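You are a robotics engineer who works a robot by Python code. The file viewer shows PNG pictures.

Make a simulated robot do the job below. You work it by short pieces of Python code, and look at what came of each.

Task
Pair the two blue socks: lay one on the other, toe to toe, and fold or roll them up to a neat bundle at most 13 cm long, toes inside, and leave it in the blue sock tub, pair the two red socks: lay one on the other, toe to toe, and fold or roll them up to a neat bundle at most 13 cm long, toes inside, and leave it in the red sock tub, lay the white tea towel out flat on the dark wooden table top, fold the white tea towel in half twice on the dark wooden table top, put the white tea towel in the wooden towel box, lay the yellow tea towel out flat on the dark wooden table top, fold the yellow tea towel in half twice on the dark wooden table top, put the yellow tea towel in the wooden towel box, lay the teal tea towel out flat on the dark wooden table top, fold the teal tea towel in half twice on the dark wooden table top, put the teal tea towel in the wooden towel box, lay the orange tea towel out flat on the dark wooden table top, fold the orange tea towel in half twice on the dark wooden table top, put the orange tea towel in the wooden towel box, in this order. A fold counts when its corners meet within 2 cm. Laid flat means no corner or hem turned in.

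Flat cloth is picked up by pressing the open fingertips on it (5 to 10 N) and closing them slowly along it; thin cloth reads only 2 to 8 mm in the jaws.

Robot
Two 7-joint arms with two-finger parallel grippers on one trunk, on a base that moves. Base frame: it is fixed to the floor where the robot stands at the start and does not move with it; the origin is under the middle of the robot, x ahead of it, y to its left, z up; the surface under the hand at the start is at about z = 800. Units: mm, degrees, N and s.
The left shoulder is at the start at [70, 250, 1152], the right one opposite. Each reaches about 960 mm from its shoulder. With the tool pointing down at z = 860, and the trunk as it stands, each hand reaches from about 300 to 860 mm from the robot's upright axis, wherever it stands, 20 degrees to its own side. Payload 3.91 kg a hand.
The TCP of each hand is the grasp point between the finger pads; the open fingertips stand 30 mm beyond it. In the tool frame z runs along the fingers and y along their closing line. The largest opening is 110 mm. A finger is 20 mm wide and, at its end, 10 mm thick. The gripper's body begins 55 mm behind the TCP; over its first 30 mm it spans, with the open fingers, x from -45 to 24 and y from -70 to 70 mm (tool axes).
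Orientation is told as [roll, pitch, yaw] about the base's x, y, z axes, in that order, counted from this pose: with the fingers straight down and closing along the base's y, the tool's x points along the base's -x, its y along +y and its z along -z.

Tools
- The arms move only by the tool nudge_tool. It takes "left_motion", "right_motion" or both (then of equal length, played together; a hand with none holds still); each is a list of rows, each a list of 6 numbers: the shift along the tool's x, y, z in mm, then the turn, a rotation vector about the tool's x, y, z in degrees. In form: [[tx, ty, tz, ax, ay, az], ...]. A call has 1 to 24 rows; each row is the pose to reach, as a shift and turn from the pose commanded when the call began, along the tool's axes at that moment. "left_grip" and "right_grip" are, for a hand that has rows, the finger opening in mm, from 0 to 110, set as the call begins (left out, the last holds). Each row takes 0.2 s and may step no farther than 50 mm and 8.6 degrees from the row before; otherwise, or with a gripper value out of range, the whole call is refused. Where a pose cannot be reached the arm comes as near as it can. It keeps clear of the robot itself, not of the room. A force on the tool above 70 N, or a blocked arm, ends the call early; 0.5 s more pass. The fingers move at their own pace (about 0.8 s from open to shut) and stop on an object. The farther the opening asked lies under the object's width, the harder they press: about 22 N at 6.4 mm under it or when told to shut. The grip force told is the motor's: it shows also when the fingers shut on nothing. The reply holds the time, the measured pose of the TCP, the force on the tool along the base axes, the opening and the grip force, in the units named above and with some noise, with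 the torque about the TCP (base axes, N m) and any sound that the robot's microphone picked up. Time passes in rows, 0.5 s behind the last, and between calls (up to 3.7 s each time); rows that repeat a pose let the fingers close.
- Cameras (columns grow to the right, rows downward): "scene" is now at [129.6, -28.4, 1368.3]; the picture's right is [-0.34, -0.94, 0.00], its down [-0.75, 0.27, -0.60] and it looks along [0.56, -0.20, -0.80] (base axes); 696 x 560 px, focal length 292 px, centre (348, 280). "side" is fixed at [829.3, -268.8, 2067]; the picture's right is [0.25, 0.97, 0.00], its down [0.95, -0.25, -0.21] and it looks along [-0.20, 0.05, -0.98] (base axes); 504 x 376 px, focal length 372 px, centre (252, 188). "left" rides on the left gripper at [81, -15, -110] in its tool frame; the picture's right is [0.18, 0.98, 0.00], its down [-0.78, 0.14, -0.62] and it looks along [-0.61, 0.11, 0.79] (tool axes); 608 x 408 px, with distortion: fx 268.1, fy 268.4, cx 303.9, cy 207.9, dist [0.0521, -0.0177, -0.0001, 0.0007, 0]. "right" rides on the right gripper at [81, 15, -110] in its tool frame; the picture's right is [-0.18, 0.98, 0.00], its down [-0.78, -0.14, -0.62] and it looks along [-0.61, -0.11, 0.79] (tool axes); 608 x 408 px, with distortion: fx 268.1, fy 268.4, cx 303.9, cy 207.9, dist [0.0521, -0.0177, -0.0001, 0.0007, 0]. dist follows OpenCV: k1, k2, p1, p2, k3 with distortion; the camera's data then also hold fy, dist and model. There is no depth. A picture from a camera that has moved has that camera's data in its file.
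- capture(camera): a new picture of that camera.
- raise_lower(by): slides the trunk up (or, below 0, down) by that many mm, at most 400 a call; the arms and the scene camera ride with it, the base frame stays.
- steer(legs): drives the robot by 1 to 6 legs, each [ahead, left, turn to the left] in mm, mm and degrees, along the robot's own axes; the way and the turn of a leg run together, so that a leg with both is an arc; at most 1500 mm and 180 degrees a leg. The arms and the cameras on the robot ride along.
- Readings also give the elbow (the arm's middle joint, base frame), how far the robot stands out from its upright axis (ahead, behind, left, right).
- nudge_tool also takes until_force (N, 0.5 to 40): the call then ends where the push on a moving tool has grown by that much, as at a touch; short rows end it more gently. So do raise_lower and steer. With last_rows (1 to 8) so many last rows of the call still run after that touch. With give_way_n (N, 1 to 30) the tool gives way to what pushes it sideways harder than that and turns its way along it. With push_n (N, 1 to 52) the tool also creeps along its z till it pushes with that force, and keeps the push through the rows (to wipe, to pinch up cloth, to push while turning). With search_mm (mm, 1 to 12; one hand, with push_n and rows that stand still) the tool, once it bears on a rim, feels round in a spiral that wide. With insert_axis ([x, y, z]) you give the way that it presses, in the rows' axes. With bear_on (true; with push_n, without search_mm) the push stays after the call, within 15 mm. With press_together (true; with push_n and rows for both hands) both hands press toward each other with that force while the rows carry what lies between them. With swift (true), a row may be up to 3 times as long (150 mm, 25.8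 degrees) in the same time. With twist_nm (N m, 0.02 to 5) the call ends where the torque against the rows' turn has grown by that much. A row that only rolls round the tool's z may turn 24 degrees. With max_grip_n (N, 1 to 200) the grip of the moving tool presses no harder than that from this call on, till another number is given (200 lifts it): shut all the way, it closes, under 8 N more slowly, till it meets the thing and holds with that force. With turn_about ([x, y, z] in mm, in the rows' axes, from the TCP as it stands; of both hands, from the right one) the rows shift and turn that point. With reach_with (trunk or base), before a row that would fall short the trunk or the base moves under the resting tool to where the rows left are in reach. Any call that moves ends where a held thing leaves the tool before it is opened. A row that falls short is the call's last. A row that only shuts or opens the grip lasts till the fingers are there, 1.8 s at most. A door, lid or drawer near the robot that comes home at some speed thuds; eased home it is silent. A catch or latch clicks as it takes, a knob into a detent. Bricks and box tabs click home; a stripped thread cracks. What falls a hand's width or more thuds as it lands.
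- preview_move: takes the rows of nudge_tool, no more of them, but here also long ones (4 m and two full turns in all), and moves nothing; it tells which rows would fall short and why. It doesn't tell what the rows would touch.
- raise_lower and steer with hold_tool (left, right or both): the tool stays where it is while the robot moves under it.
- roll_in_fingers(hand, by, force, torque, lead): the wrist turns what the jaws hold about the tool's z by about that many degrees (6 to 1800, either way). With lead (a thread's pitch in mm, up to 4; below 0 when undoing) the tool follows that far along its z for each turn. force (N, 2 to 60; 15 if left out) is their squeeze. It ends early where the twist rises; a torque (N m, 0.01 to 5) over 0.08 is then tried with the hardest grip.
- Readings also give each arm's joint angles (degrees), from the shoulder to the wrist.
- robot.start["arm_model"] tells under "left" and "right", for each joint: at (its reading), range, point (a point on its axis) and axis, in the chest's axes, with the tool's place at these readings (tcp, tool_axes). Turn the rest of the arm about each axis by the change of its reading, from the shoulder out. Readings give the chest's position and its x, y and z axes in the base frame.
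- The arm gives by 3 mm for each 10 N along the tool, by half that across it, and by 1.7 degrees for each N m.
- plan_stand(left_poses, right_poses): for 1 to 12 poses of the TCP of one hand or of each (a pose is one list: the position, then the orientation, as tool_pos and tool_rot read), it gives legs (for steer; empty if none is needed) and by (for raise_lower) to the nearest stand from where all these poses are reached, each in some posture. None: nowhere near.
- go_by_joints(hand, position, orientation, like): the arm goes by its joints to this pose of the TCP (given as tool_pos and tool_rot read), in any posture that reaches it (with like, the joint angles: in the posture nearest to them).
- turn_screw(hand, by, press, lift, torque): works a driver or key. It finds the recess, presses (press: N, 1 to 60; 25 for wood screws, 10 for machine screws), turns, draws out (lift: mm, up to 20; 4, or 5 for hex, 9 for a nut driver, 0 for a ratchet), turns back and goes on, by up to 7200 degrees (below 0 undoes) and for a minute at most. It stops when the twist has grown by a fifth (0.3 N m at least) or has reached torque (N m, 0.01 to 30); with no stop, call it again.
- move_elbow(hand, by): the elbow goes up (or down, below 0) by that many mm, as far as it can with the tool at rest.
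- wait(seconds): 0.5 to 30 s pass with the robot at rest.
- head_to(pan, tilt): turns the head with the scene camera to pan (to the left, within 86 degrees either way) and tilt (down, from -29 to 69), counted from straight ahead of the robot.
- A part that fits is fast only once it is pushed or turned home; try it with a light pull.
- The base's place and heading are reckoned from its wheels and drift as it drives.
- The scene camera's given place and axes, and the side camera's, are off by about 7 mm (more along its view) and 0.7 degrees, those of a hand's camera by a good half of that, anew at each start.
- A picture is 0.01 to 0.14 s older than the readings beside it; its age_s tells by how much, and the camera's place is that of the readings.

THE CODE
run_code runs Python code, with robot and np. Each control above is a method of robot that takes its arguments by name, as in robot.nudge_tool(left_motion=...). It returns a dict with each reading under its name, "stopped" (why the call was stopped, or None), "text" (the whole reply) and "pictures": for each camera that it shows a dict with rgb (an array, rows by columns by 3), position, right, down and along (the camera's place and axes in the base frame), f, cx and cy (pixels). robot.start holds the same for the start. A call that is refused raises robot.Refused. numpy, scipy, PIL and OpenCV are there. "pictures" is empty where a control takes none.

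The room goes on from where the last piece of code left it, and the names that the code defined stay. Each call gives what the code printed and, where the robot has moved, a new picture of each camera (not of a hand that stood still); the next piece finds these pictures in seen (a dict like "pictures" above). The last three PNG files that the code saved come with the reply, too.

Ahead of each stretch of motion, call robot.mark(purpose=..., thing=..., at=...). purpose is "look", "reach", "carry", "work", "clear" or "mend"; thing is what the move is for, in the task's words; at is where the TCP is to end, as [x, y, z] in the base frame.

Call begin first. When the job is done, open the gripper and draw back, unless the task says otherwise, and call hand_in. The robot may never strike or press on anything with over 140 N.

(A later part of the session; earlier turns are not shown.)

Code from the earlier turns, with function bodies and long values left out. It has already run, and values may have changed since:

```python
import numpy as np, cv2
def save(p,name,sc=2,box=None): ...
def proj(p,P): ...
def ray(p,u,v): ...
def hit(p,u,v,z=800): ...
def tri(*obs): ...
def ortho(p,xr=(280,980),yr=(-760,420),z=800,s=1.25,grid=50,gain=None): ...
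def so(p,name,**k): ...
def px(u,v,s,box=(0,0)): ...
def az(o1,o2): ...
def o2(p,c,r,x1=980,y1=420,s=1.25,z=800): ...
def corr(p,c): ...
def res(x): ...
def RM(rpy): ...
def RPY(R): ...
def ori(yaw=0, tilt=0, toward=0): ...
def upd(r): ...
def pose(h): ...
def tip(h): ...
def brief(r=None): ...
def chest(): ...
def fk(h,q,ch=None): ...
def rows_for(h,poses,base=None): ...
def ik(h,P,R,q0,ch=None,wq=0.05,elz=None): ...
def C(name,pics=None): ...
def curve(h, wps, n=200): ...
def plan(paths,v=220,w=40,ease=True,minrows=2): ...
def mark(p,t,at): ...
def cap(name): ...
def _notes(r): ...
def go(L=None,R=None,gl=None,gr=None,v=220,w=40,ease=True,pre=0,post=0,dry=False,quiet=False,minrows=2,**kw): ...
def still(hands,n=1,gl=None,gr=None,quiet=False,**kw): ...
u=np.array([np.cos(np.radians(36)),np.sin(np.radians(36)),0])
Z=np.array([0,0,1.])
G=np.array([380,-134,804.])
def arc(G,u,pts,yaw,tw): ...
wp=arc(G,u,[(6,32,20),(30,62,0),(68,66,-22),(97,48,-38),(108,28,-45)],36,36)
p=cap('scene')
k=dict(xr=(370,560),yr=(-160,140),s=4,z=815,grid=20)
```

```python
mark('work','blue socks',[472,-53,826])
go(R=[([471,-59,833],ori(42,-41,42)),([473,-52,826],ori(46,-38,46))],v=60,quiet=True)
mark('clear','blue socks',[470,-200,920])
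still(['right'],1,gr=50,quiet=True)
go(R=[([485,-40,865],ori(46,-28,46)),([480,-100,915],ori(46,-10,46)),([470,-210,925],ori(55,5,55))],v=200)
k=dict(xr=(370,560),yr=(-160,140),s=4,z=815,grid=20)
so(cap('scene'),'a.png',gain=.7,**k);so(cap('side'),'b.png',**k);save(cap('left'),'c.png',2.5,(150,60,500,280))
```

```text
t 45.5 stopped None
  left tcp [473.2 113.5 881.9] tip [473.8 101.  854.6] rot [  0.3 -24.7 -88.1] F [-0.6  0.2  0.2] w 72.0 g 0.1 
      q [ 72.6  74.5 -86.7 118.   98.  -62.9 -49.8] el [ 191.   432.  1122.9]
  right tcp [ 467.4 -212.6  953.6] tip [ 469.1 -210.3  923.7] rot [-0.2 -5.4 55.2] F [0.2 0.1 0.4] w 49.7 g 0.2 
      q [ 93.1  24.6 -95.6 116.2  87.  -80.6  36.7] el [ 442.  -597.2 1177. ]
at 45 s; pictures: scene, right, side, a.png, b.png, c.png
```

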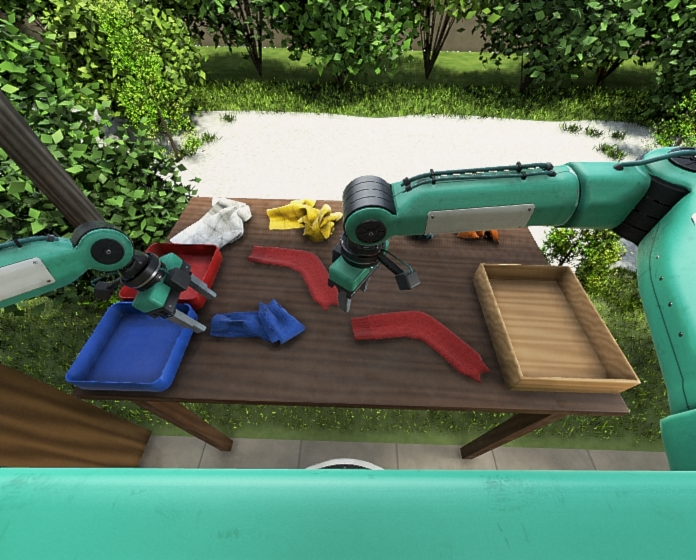

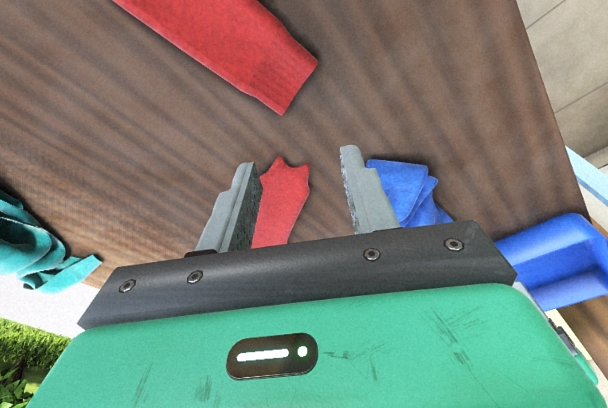

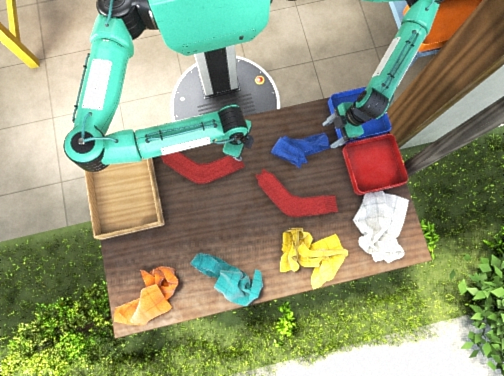

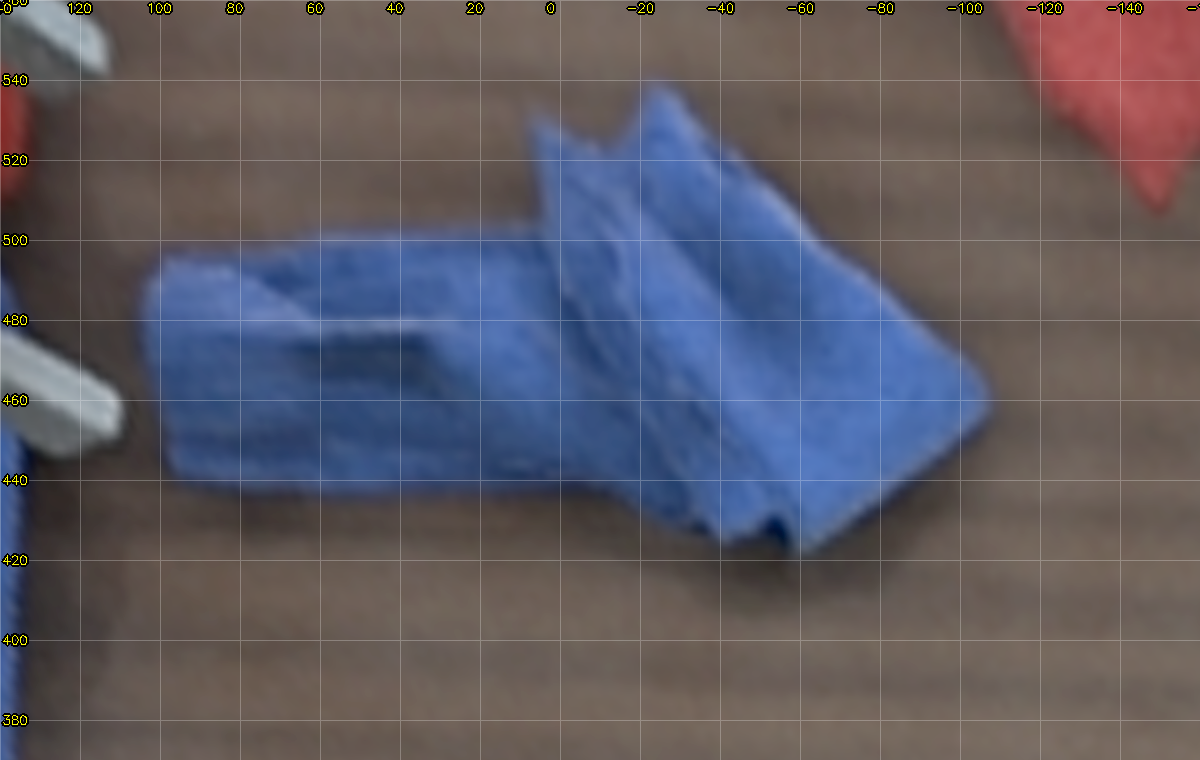

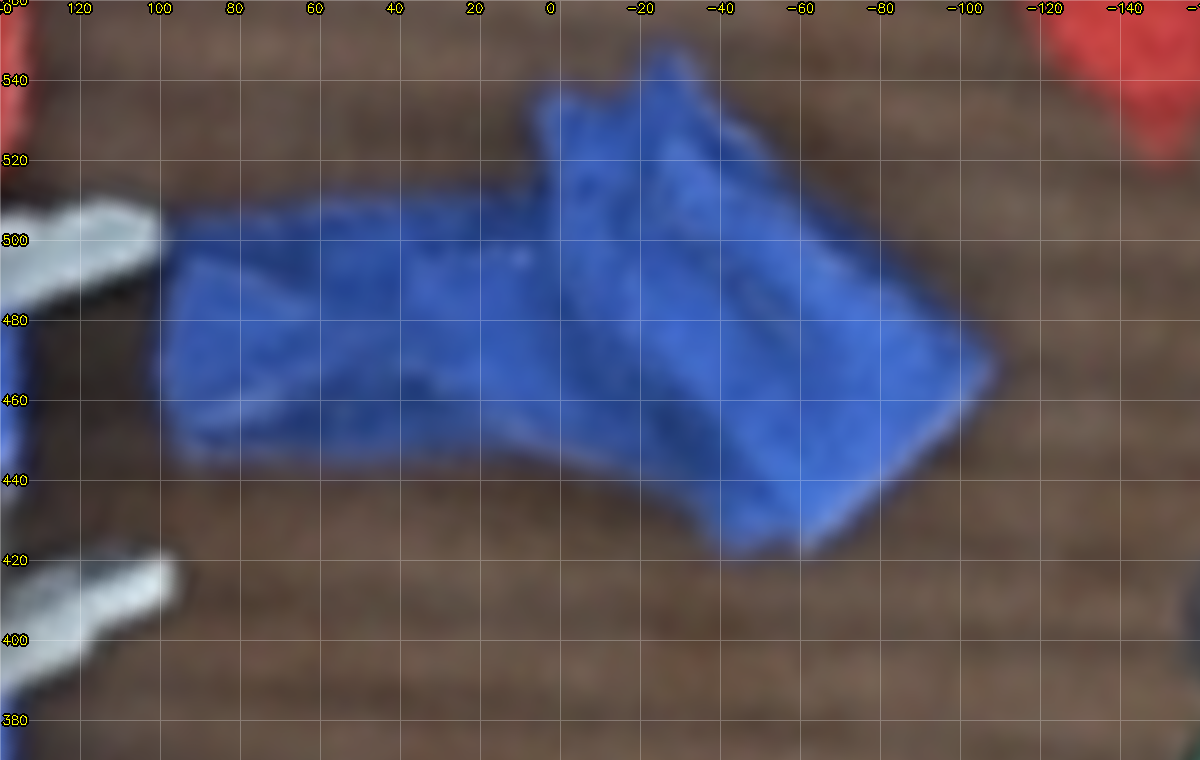

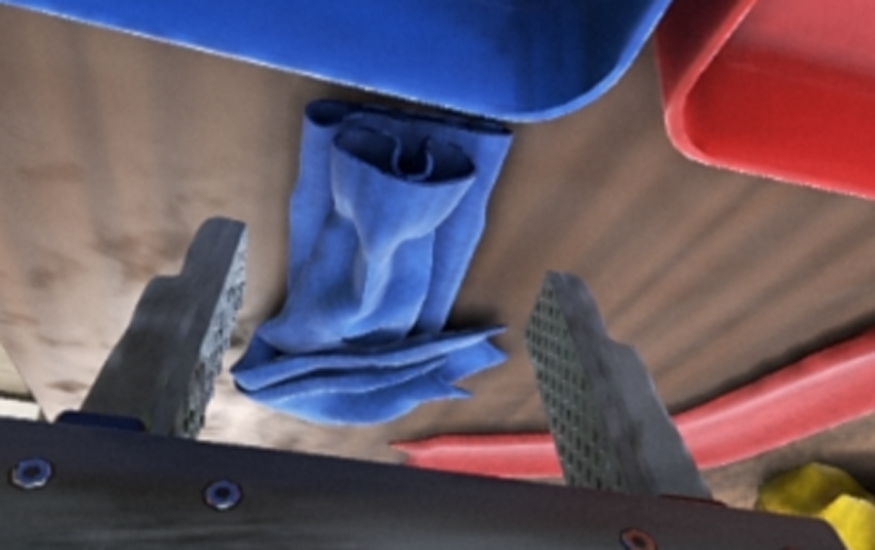

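```python
pl,ps,pd=cap('left'),cap('scene'),cap('side')
def oo(p,c,r,k): return proj(p,[k['xr'][1]-r/k['s'],k['yr'][1]-c/k['s'],k['z']])
for a,b,c in[((505,328),(532,112),(545,95)),((470,395),(655,82),(668,45)),((232,372),(722,540),(730,555))]:
    print(tri((pl,*px(*a,2.5,(150,60))),(ps,*oo(ps,*b,k)),(pd,*oo(pd,*c,k))))
print(hit(pl,*px(507,357,2.5,(150,60)),812),hit(pl,*px(507,357,2.5,(150,60)),820))
save(pl,'c.png',6,(230,160,380,245))
```

```text
(array([536. ,   8.9, 803.9]), [2.508401740921279, 3.45533534756299, 3.6108551117515795])
(array([540.5, -26.4, 813.8]), [7.7543553062428705, 2.9599991082643706, 7.812808402370722])
(array([423.9, -41.7, 815.8]), [1.9665889355875903, 1.0527092994010419, 2.491334892560931])
[538.8   4.4 812. ] [533.7  17.9 820. ]
at 45 s; pictures: c.png
```

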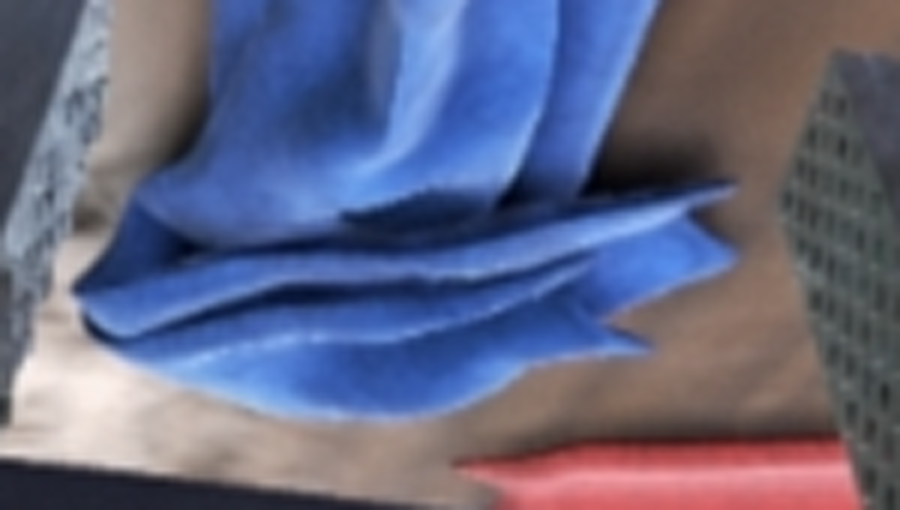

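```python
mark('mend','blue socks',[524,-20,804])
go(R=[([505,-90,895],ori(25)),([524,-20,822],ori(0))],gr=76,quiet=True)
p=cap('right');k=dict(xr=(400,580),yr=(-140,80),s=4,z=808,grid=20);so(p,'a.png',**k);brief()
```

```text
t 47.5 stopped None
  left tcp [473.1 113.  882.2] tip [473.7 100.5 854.9] rot [  0.3 -24.7 -88.1] F [-0.6  0.3  0.3] w 72.0 g 0.1 
      q [ 72.4  74.4 -86.4 118.2  97.8 -63.1 -49.4] el [ 192.   431.1 1121.9]
  right tcp [524.7 -20.1 852.3] tip [524.6 -20.  822.3] rot [ 0.1  0.1 -0.1] F [ 0.1  0.  -0.2] w 75.7 g 0.0 
      q [  84.4   -6.9 -100.8   76.3   86.9  -78.7   84. ] el [ 462.9 -381.1 1117. ]
at 47 s; pictures: scene, right, side, a.png
```

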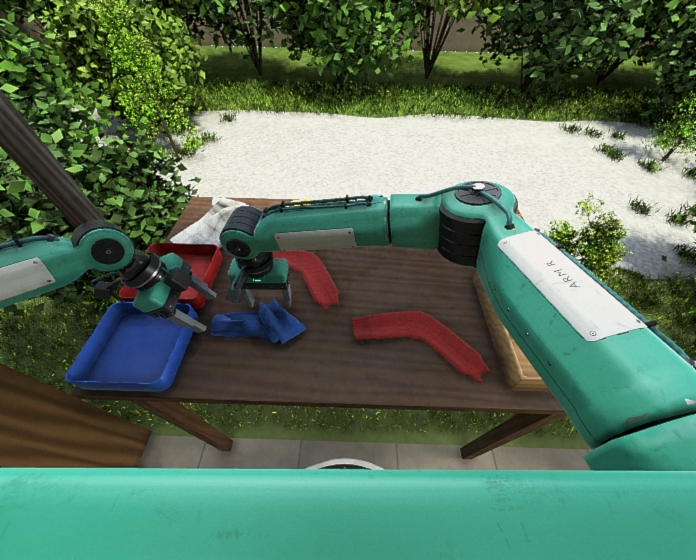

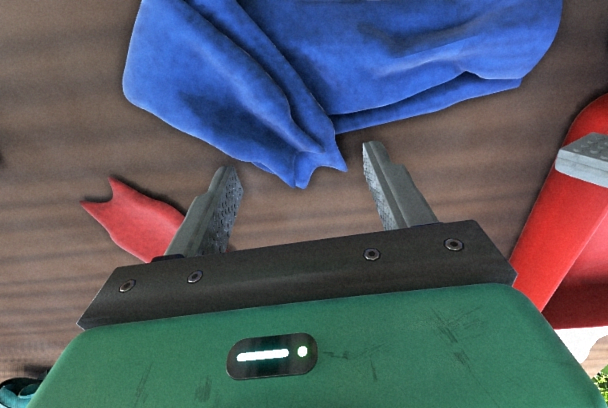

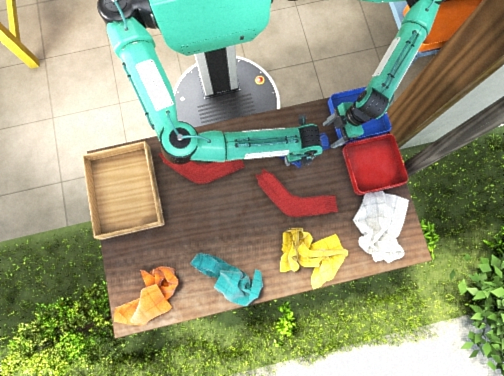

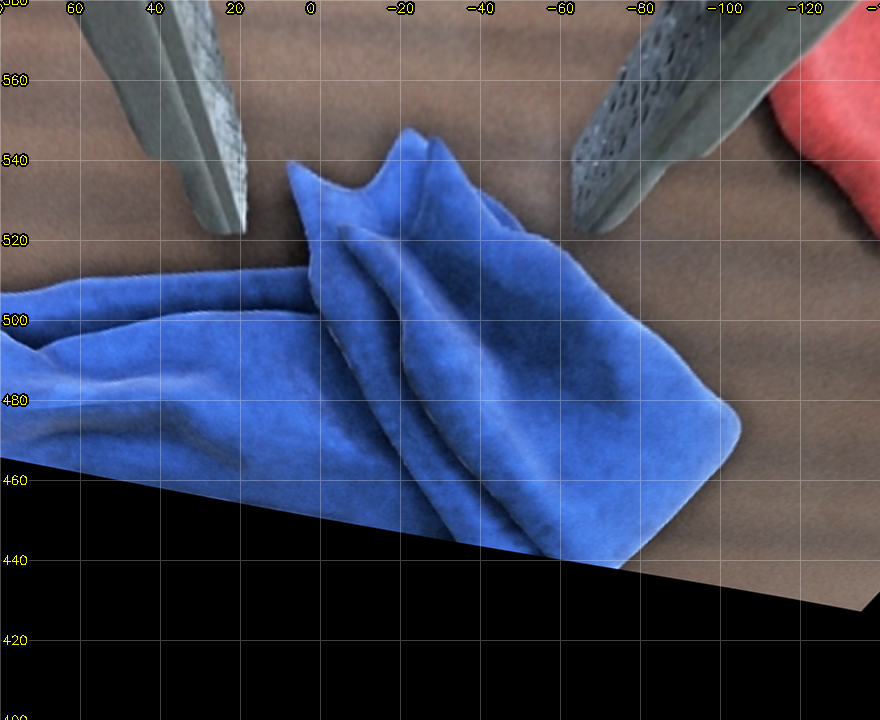

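```python
mark('mend','blue socks',[524,-22,804])
go(R=[([523,-23,796],None)],v=40,ease=False,until_force=2.5,quiet=True);print(tip('right'))
still(['right'],1,gr=0)
mark('mend','blue socks',[459,-38,826])
go(R=[([512,-28,832],ori(4)),([470,-50,850],ori(14)),([455,-52,842],ori(20)),([458,-40,826],ori(23))],v=100)
k=dict(xr=(370,560),yr=(-160,140),s=4,z=815,grid=20)
so(cap('scene'),'a.png',gain=.7,**k);so(cap('right'),'b.png',**k)
```

```text
NOTE ["stopped in row 4 (right hand): the force on the tool changed by as much as was asked; the commanded pose now lies on the row's line, as far along as the tool got"]
[523.1 -21.6 804.3]
t 54.2 stopped None
  left tcp [473.2 113.2 882. ] tip [473.8 100.7 854.7] rot [  0.3 -24.7 -88.1] F [-0.8  0.4  0.3] w 72.0 g 0.2 
      q [ 72.4  74.4 -86.4 118.1  97.9 -63.1 -49.5] el [ 192.   431.1 1121.9]
  right tcp [523.  -22.  834.4] tip [522.7 -22.1 804.4] rot [-0.2  0.5 -0.1] F [ 0.2 -0.1  0.2] w 6.5 g 7.8 
      q [  82.8   -6.9 -101.5   75.7   85.8  -78.1   83.8] el [ 462.  -381.1 1105. ]
t 56.1 stopped None
  left tcp [473.3 113.3 882. ] tip [473.9 100.8 854.7] rot [  0.3 -24.7 -88.1] F [-0.7  0.3  0.3] w 72.0 g 0.1 
      q [ 72.7  74.5 -86.1 118.3  98.1 -63.5 -49.4] el [ 191.2  432.1 1118.9]
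  right tcp [458.2 -40.6 855.8] tip [458.2 -40.5 825.8] rot [ 0.2 -0.1 23.1] F [ 0.4 -0.3 -0.1] w 6.5 g 7.3 
      q [  85.9   -3.3 -101.7   91.1   85.3  -78.3   72.1] el [ 467. -406. 1122.]
at 56 s; pictures: scene, right, side, a.png, b.png
```

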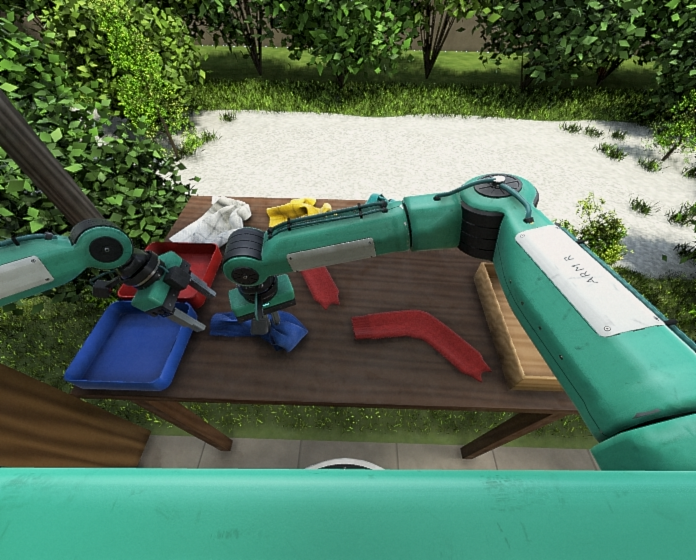

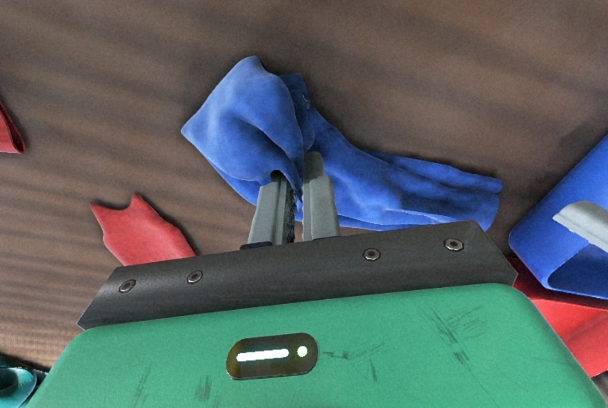

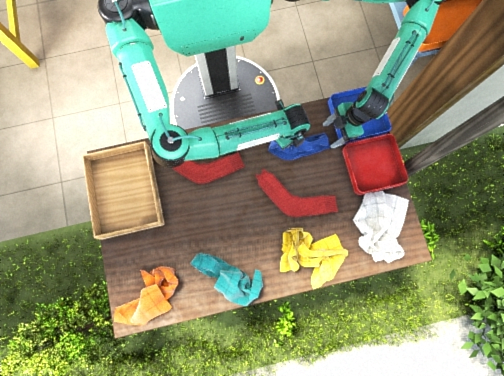

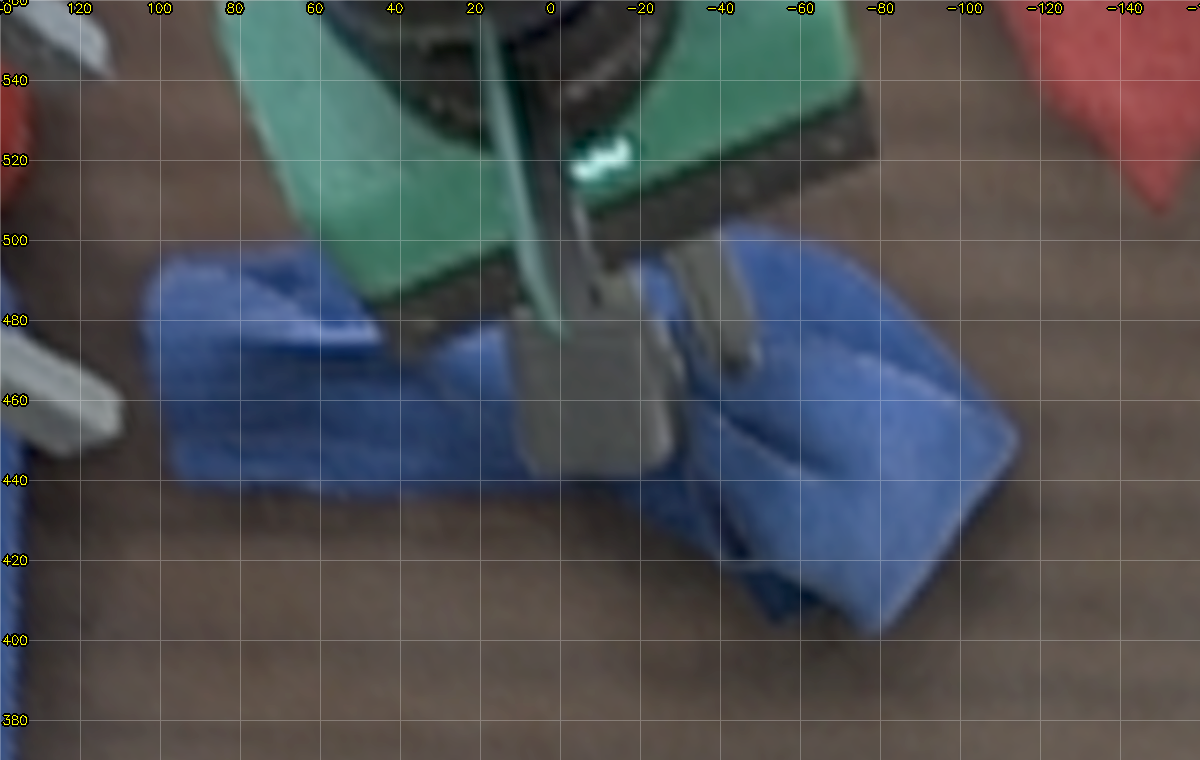

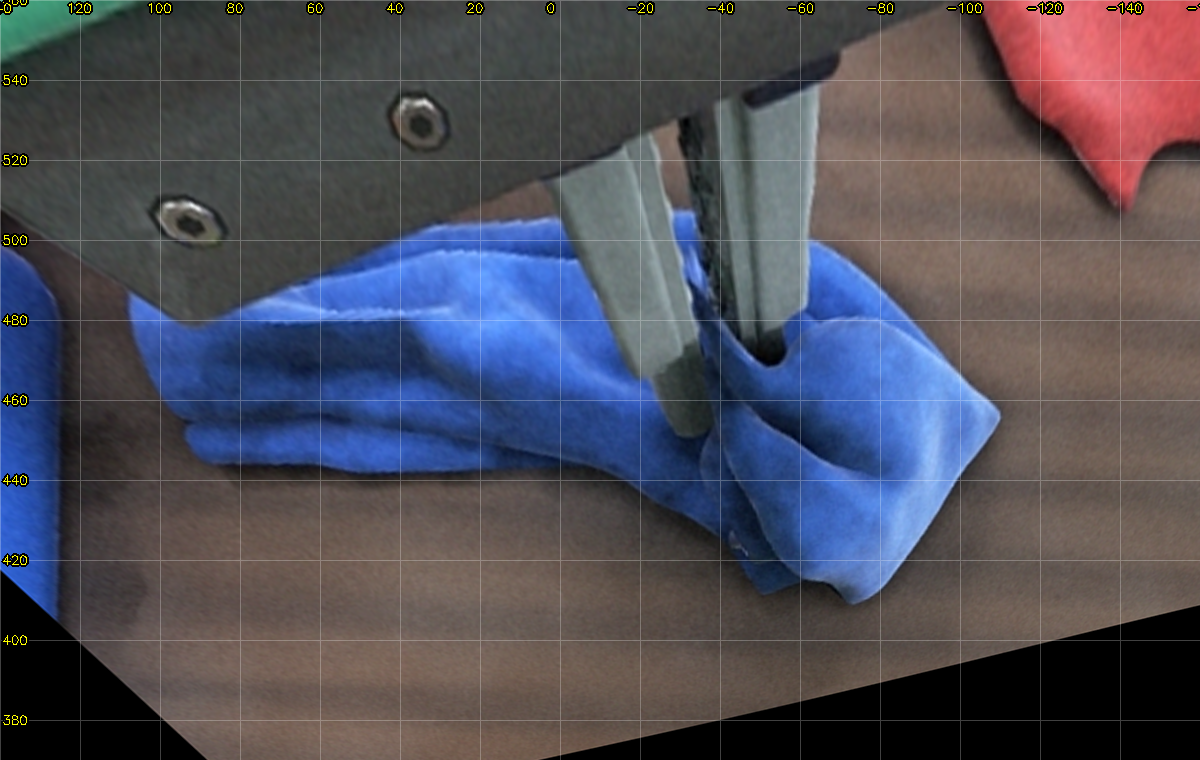

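```python
mark('clear','blue socks',[470,-250,930])
still(['right'],1,gr=56,quiet=True)
go(R=[([458,-42,870],None),([462,-130,925],ori(30)),([470,-300,940],ori(40))],v=220)
so(cap('scene'),'a.png',gain=.7,**k);so(cap('side'),'b.png',**k);save(cap('left'),'c.png',2.5,(150,60,500,280))
```

```text
t 59.1 stopped None
  left tcp [473.2 113.3 881.9] tip [473.8 100.8 854.6] rot [  0.3 -24.7 -88.1] F [-0.5  0.4  0.3] w 72.0 g 0.0 
      q [ 72.8  74.7 -86.1 118.2  98.4 -63.6 -49.6] el [ 191.1  432.  1117.9]
  right tcp [ 469.9 -300.2  968.8] tip [ 469.9 -300.1  938.8] rot [ 0.2 -0.1 39.9] F [ 0.3  0.  -0.1] w 55.9 g 0.0 
      q [ 95.5  35.9 -95.1 119.8  92.8 -85.9  43.6] el [ 405.1 -667.1 1184.1]
at 59 s; pictures: scene, right, side, a.png, b.png, c.png
```

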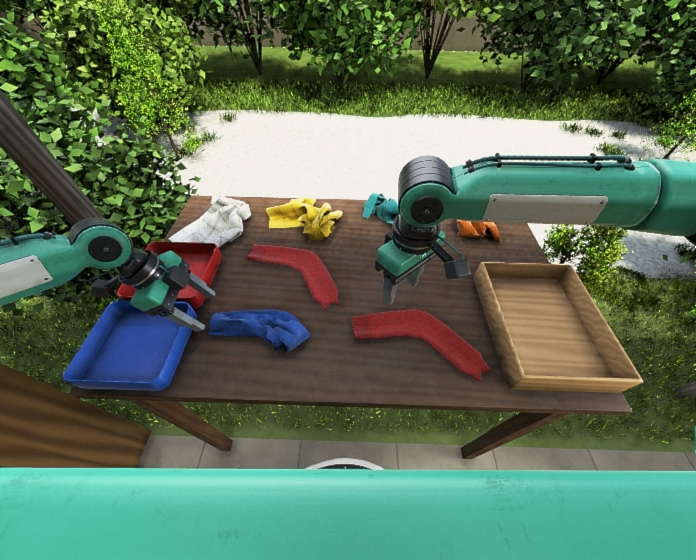

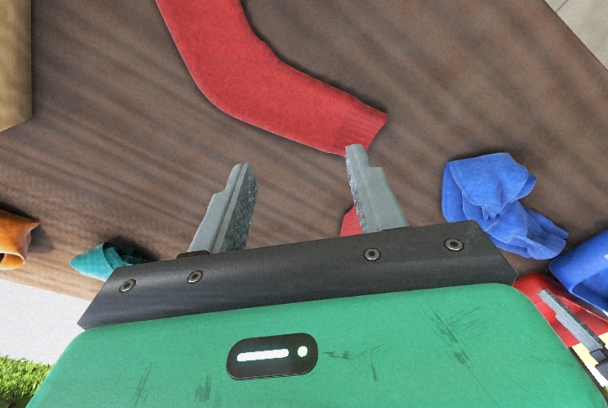

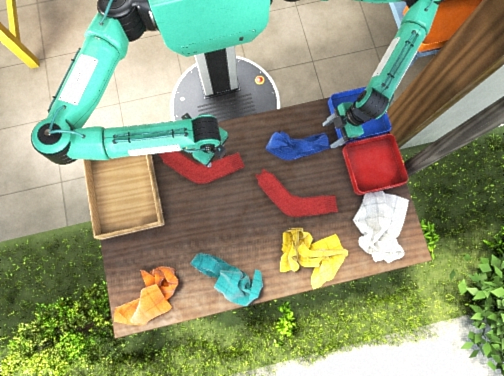

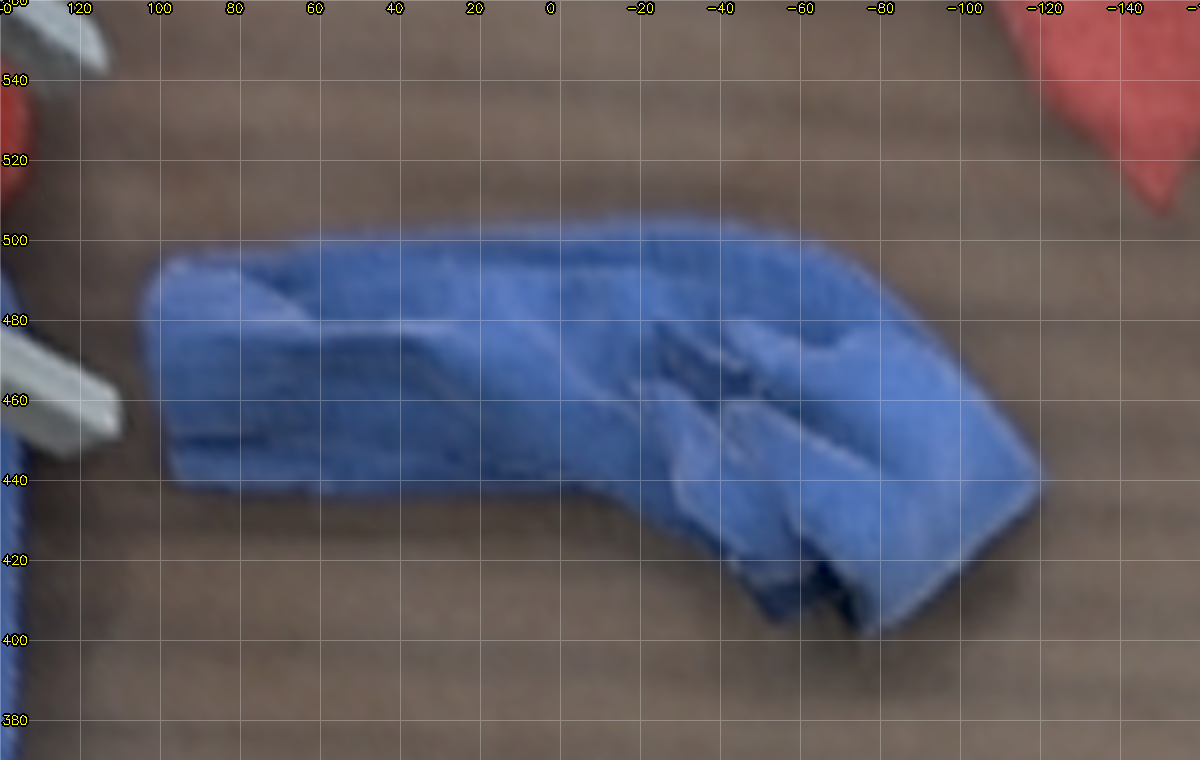

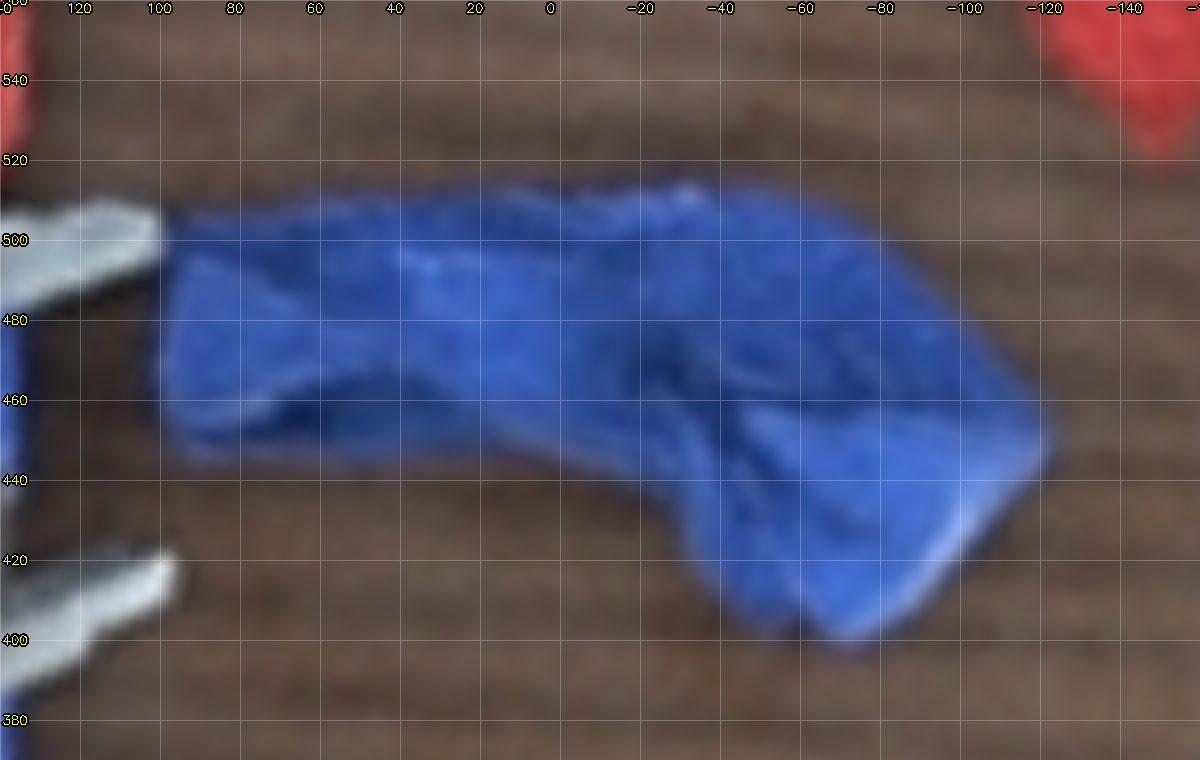

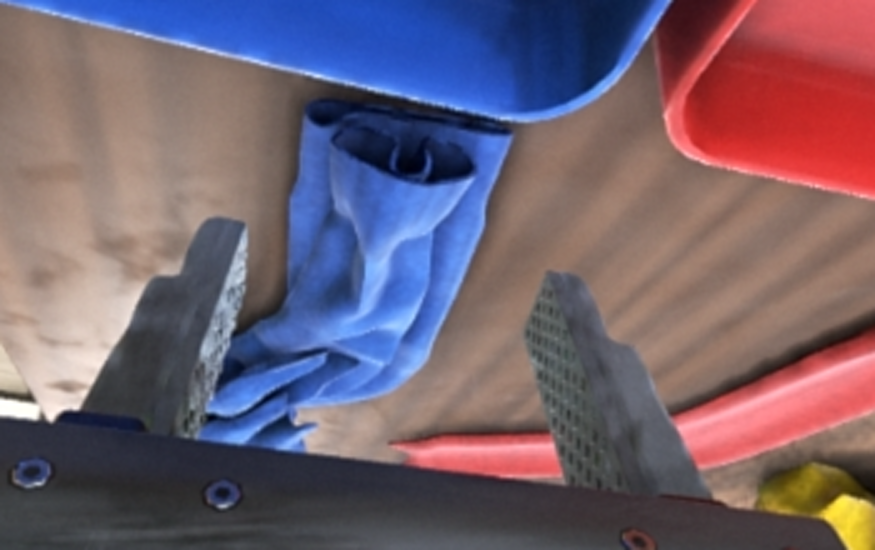

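```python
mark('reach','blue socks',[474,82,802])
go(L=[([474,82,815],None)],R=[([440,-430,940],ori(45))],quiet=True)
go(L=[([474,82,792],None)],v=40,ease=False,until_force=2.5,quiet=True);print(tip('left'))
still(['left'],1,gl=0)
def o3(yaw,t): return ori(yaw,t,yaw)
wp=[([474,76,835],o3(-90,12)),([472,48,875],o3(-95,-5)),([464,5,885],o3(-104,-22)),([452,-40,866],o3(-113,-36)),([445,-58,840],o3(-118,-44))]
go(L=wp,dry=True)
```

```text
NOTE ["stopped in row 3 (left hand): the force on the tool changed by as much as was asked; the commanded pose now lies on the row's line, as far along as the tool got"]
[473.5  81.7 803.6]
t 63.8 stopped None
  left tcp [473.   93.8 831. ] tip [473.5  81.2 803.8] rot [  0.2 -24.9 -88.1] F [-0.7 -0.1  1.9] w 7.0 g 18.6 
      q [ 67.7  71.1 -87.8 116.6  93.4 -58.4 -48.1] el [ 209.1  423.  1096.1]
  right tcp [ 440.  -430.7  970.5] tip [ 440.  -430.7  940.5] rot [ 0.  -0.1 45. ] F [ 0.   0.1 -0.4] w 55.9 g 0.0 
      q [ 96.7  57.6 -95.9 129.4  92.5 -87.3  26.5] el [ 300.  -775.9 1177.1]
11 rows; every row is in reach
at 64 s; pictures: scene, right, left, side
```

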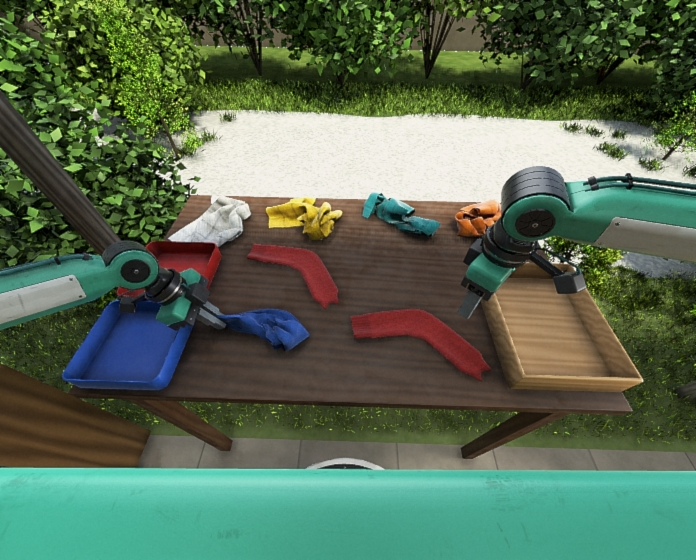

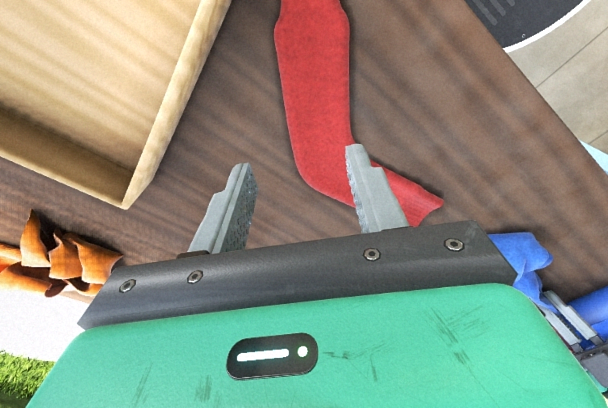

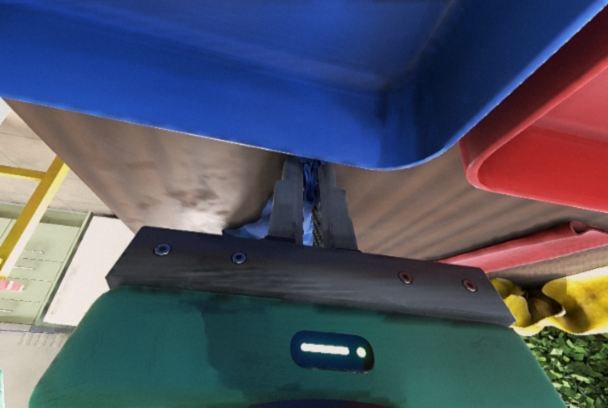

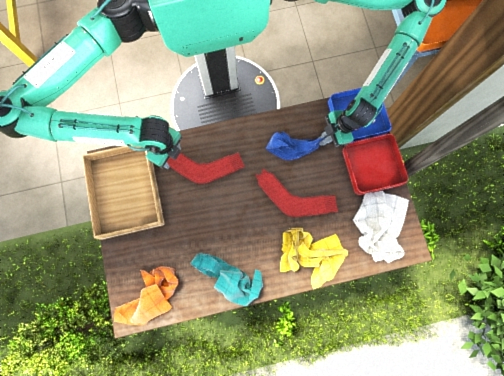

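```python
mark('work','blue socks',[445,-58,840])
go(L=wp,v=120)
k=dict(xr=(360,550),yr=(-180,80),s=4,z=815,grid=20)
so(cap('scene'),'a.png',gain=.7,**k);so(cap('side'),'b.png',**k);so(cap('left'),'c.png',**k)
```

```text
t 67.2 stopped None
  left tcp [435.4 -75.5 859.9] tip [445.2 -57.  838.4] rot [   0.    44.3 -118. ] F [ 1.2  0.1 -0.4] w 6.8 g 17.9 
      q [  96.7   11.1 -122.8  120.9   73.5 -103.8   -6.1] el [ 465.1  112.  1188.1]
  right tcp [ 439.9 -431.8  970.2] tip [ 439.9 -431.7  940.2] rot [ 0.1 -0.2 45. ] F [ 0.   0.3 -0.3] w 55.9 g 0.0 
      q [ 96.7  57.6 -95.9 129.5  92.4 -87.3  26.5] el [ 300.  -775.9 1177.1]
at 69 s; pictures: scene, left, side, a.png, b.png, c.png
```

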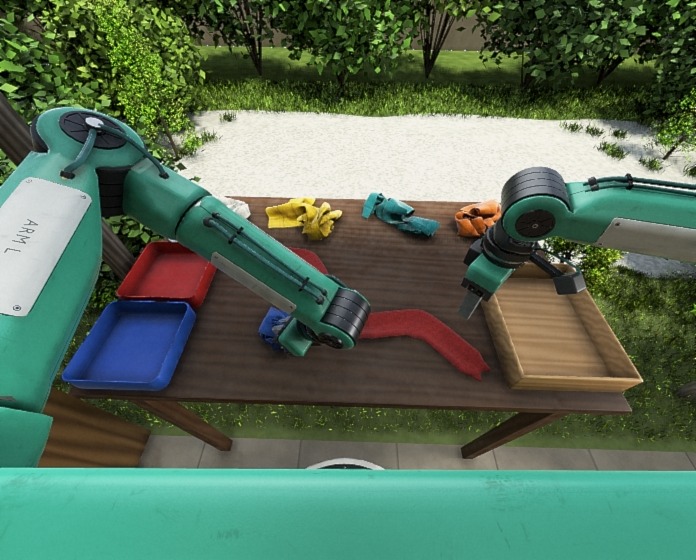

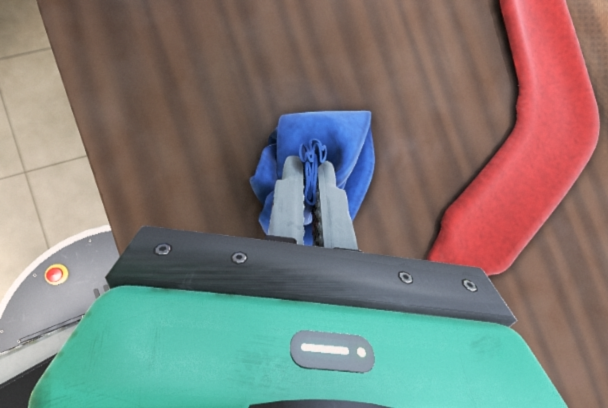

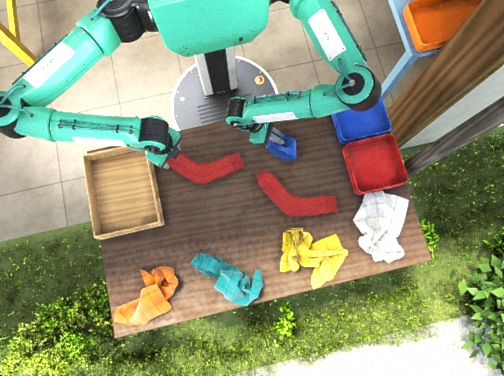

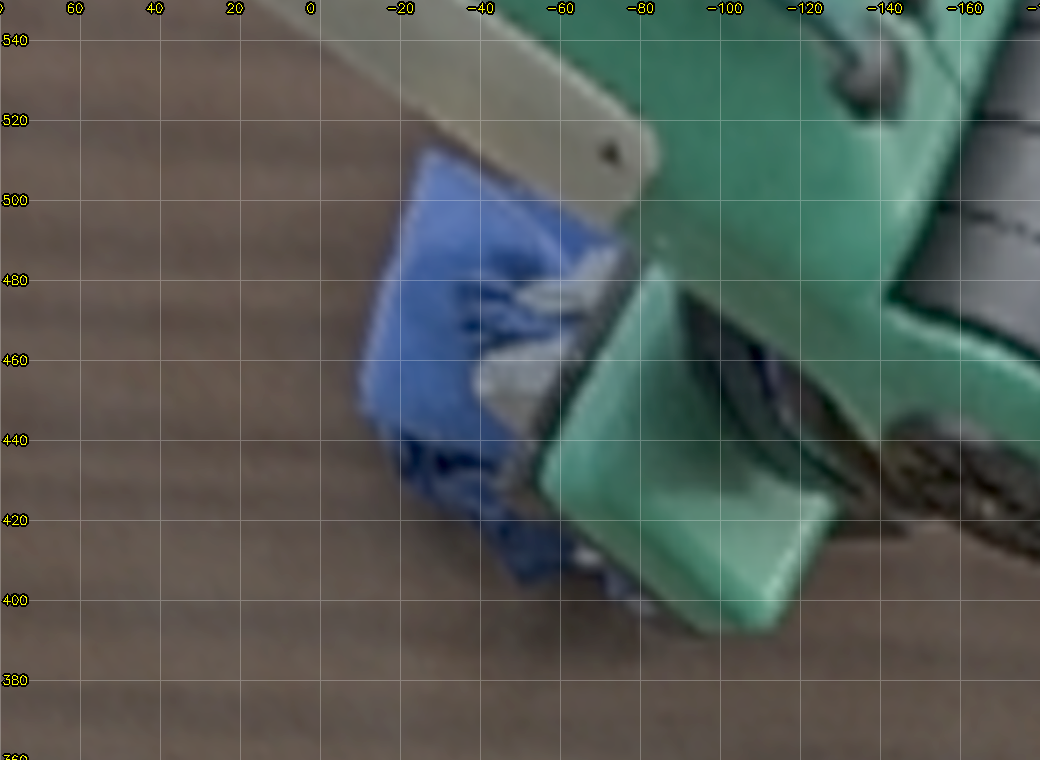

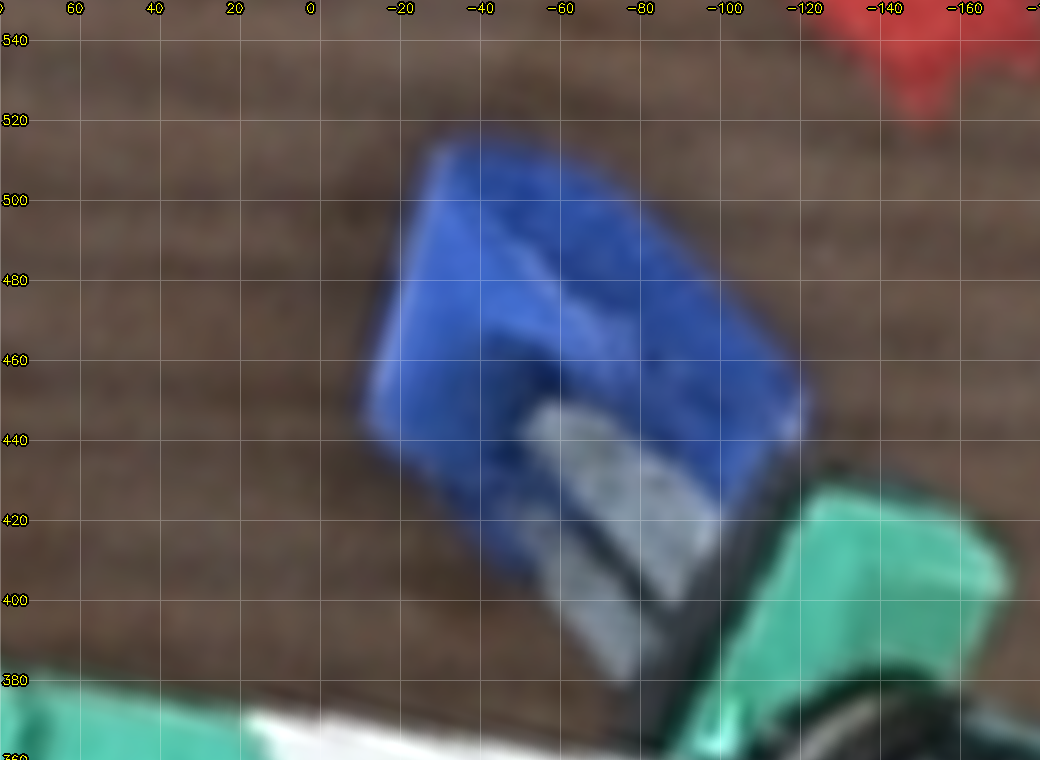

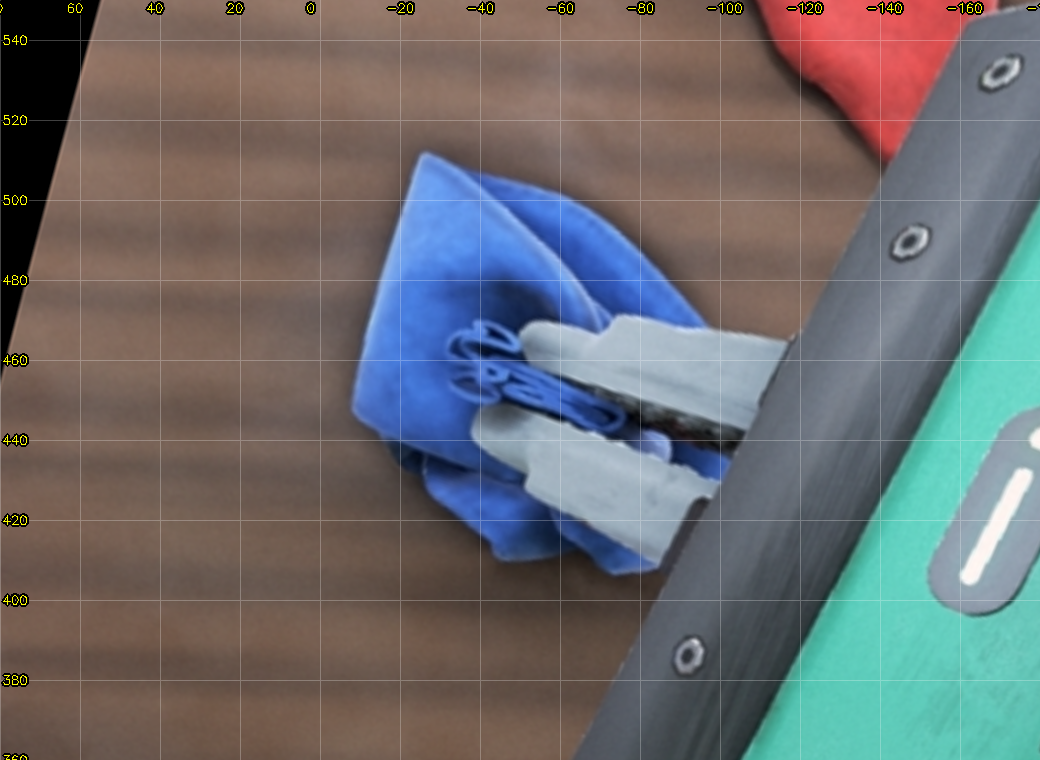

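```python
mark('clear','blue socks',[450,-60,905])
still(['left'],1,gl=60,quiet=True)
go(L=[([430,-85,870],o3(-118,-35)),([440,-75,905],o3(-120,-15)),([452,-58,900],o3(-122,0))],v=160)
so(cap('scene'),'a.png',gain=.7,**k);so(cap('side'),'b.png',**k);so(cap('left'),'c.png',**k)
```

```text
t 72.6 stopped None
  left tcp [451.3 -59.1 930.9] tip [451.4 -59.2 900.9] rot [   0.3    0.  -121.9] F [0.1 0.  0.1] w 60.3 g 0.1 
      q [  98.8   41.1 -105.   124.9   89.8  -78.4  -38.9] el [ 382.1  300.1 1195.1]
  right tcp [ 439.9 -431.3  970.4] tip [ 439.9 -431.2  940.4] rot [ 0.1 -0.2 45.1] F [ 0.1  0.1 -0.2] w 55.9 g 0.1 
      q [ 96.8  57.6 -95.9 129.5  92.5 -87.3  26.5] el [ 300.  -775.9 1177.1]
at 73 s; pictures: scene, left, side, a.png, b.png, c.png
```

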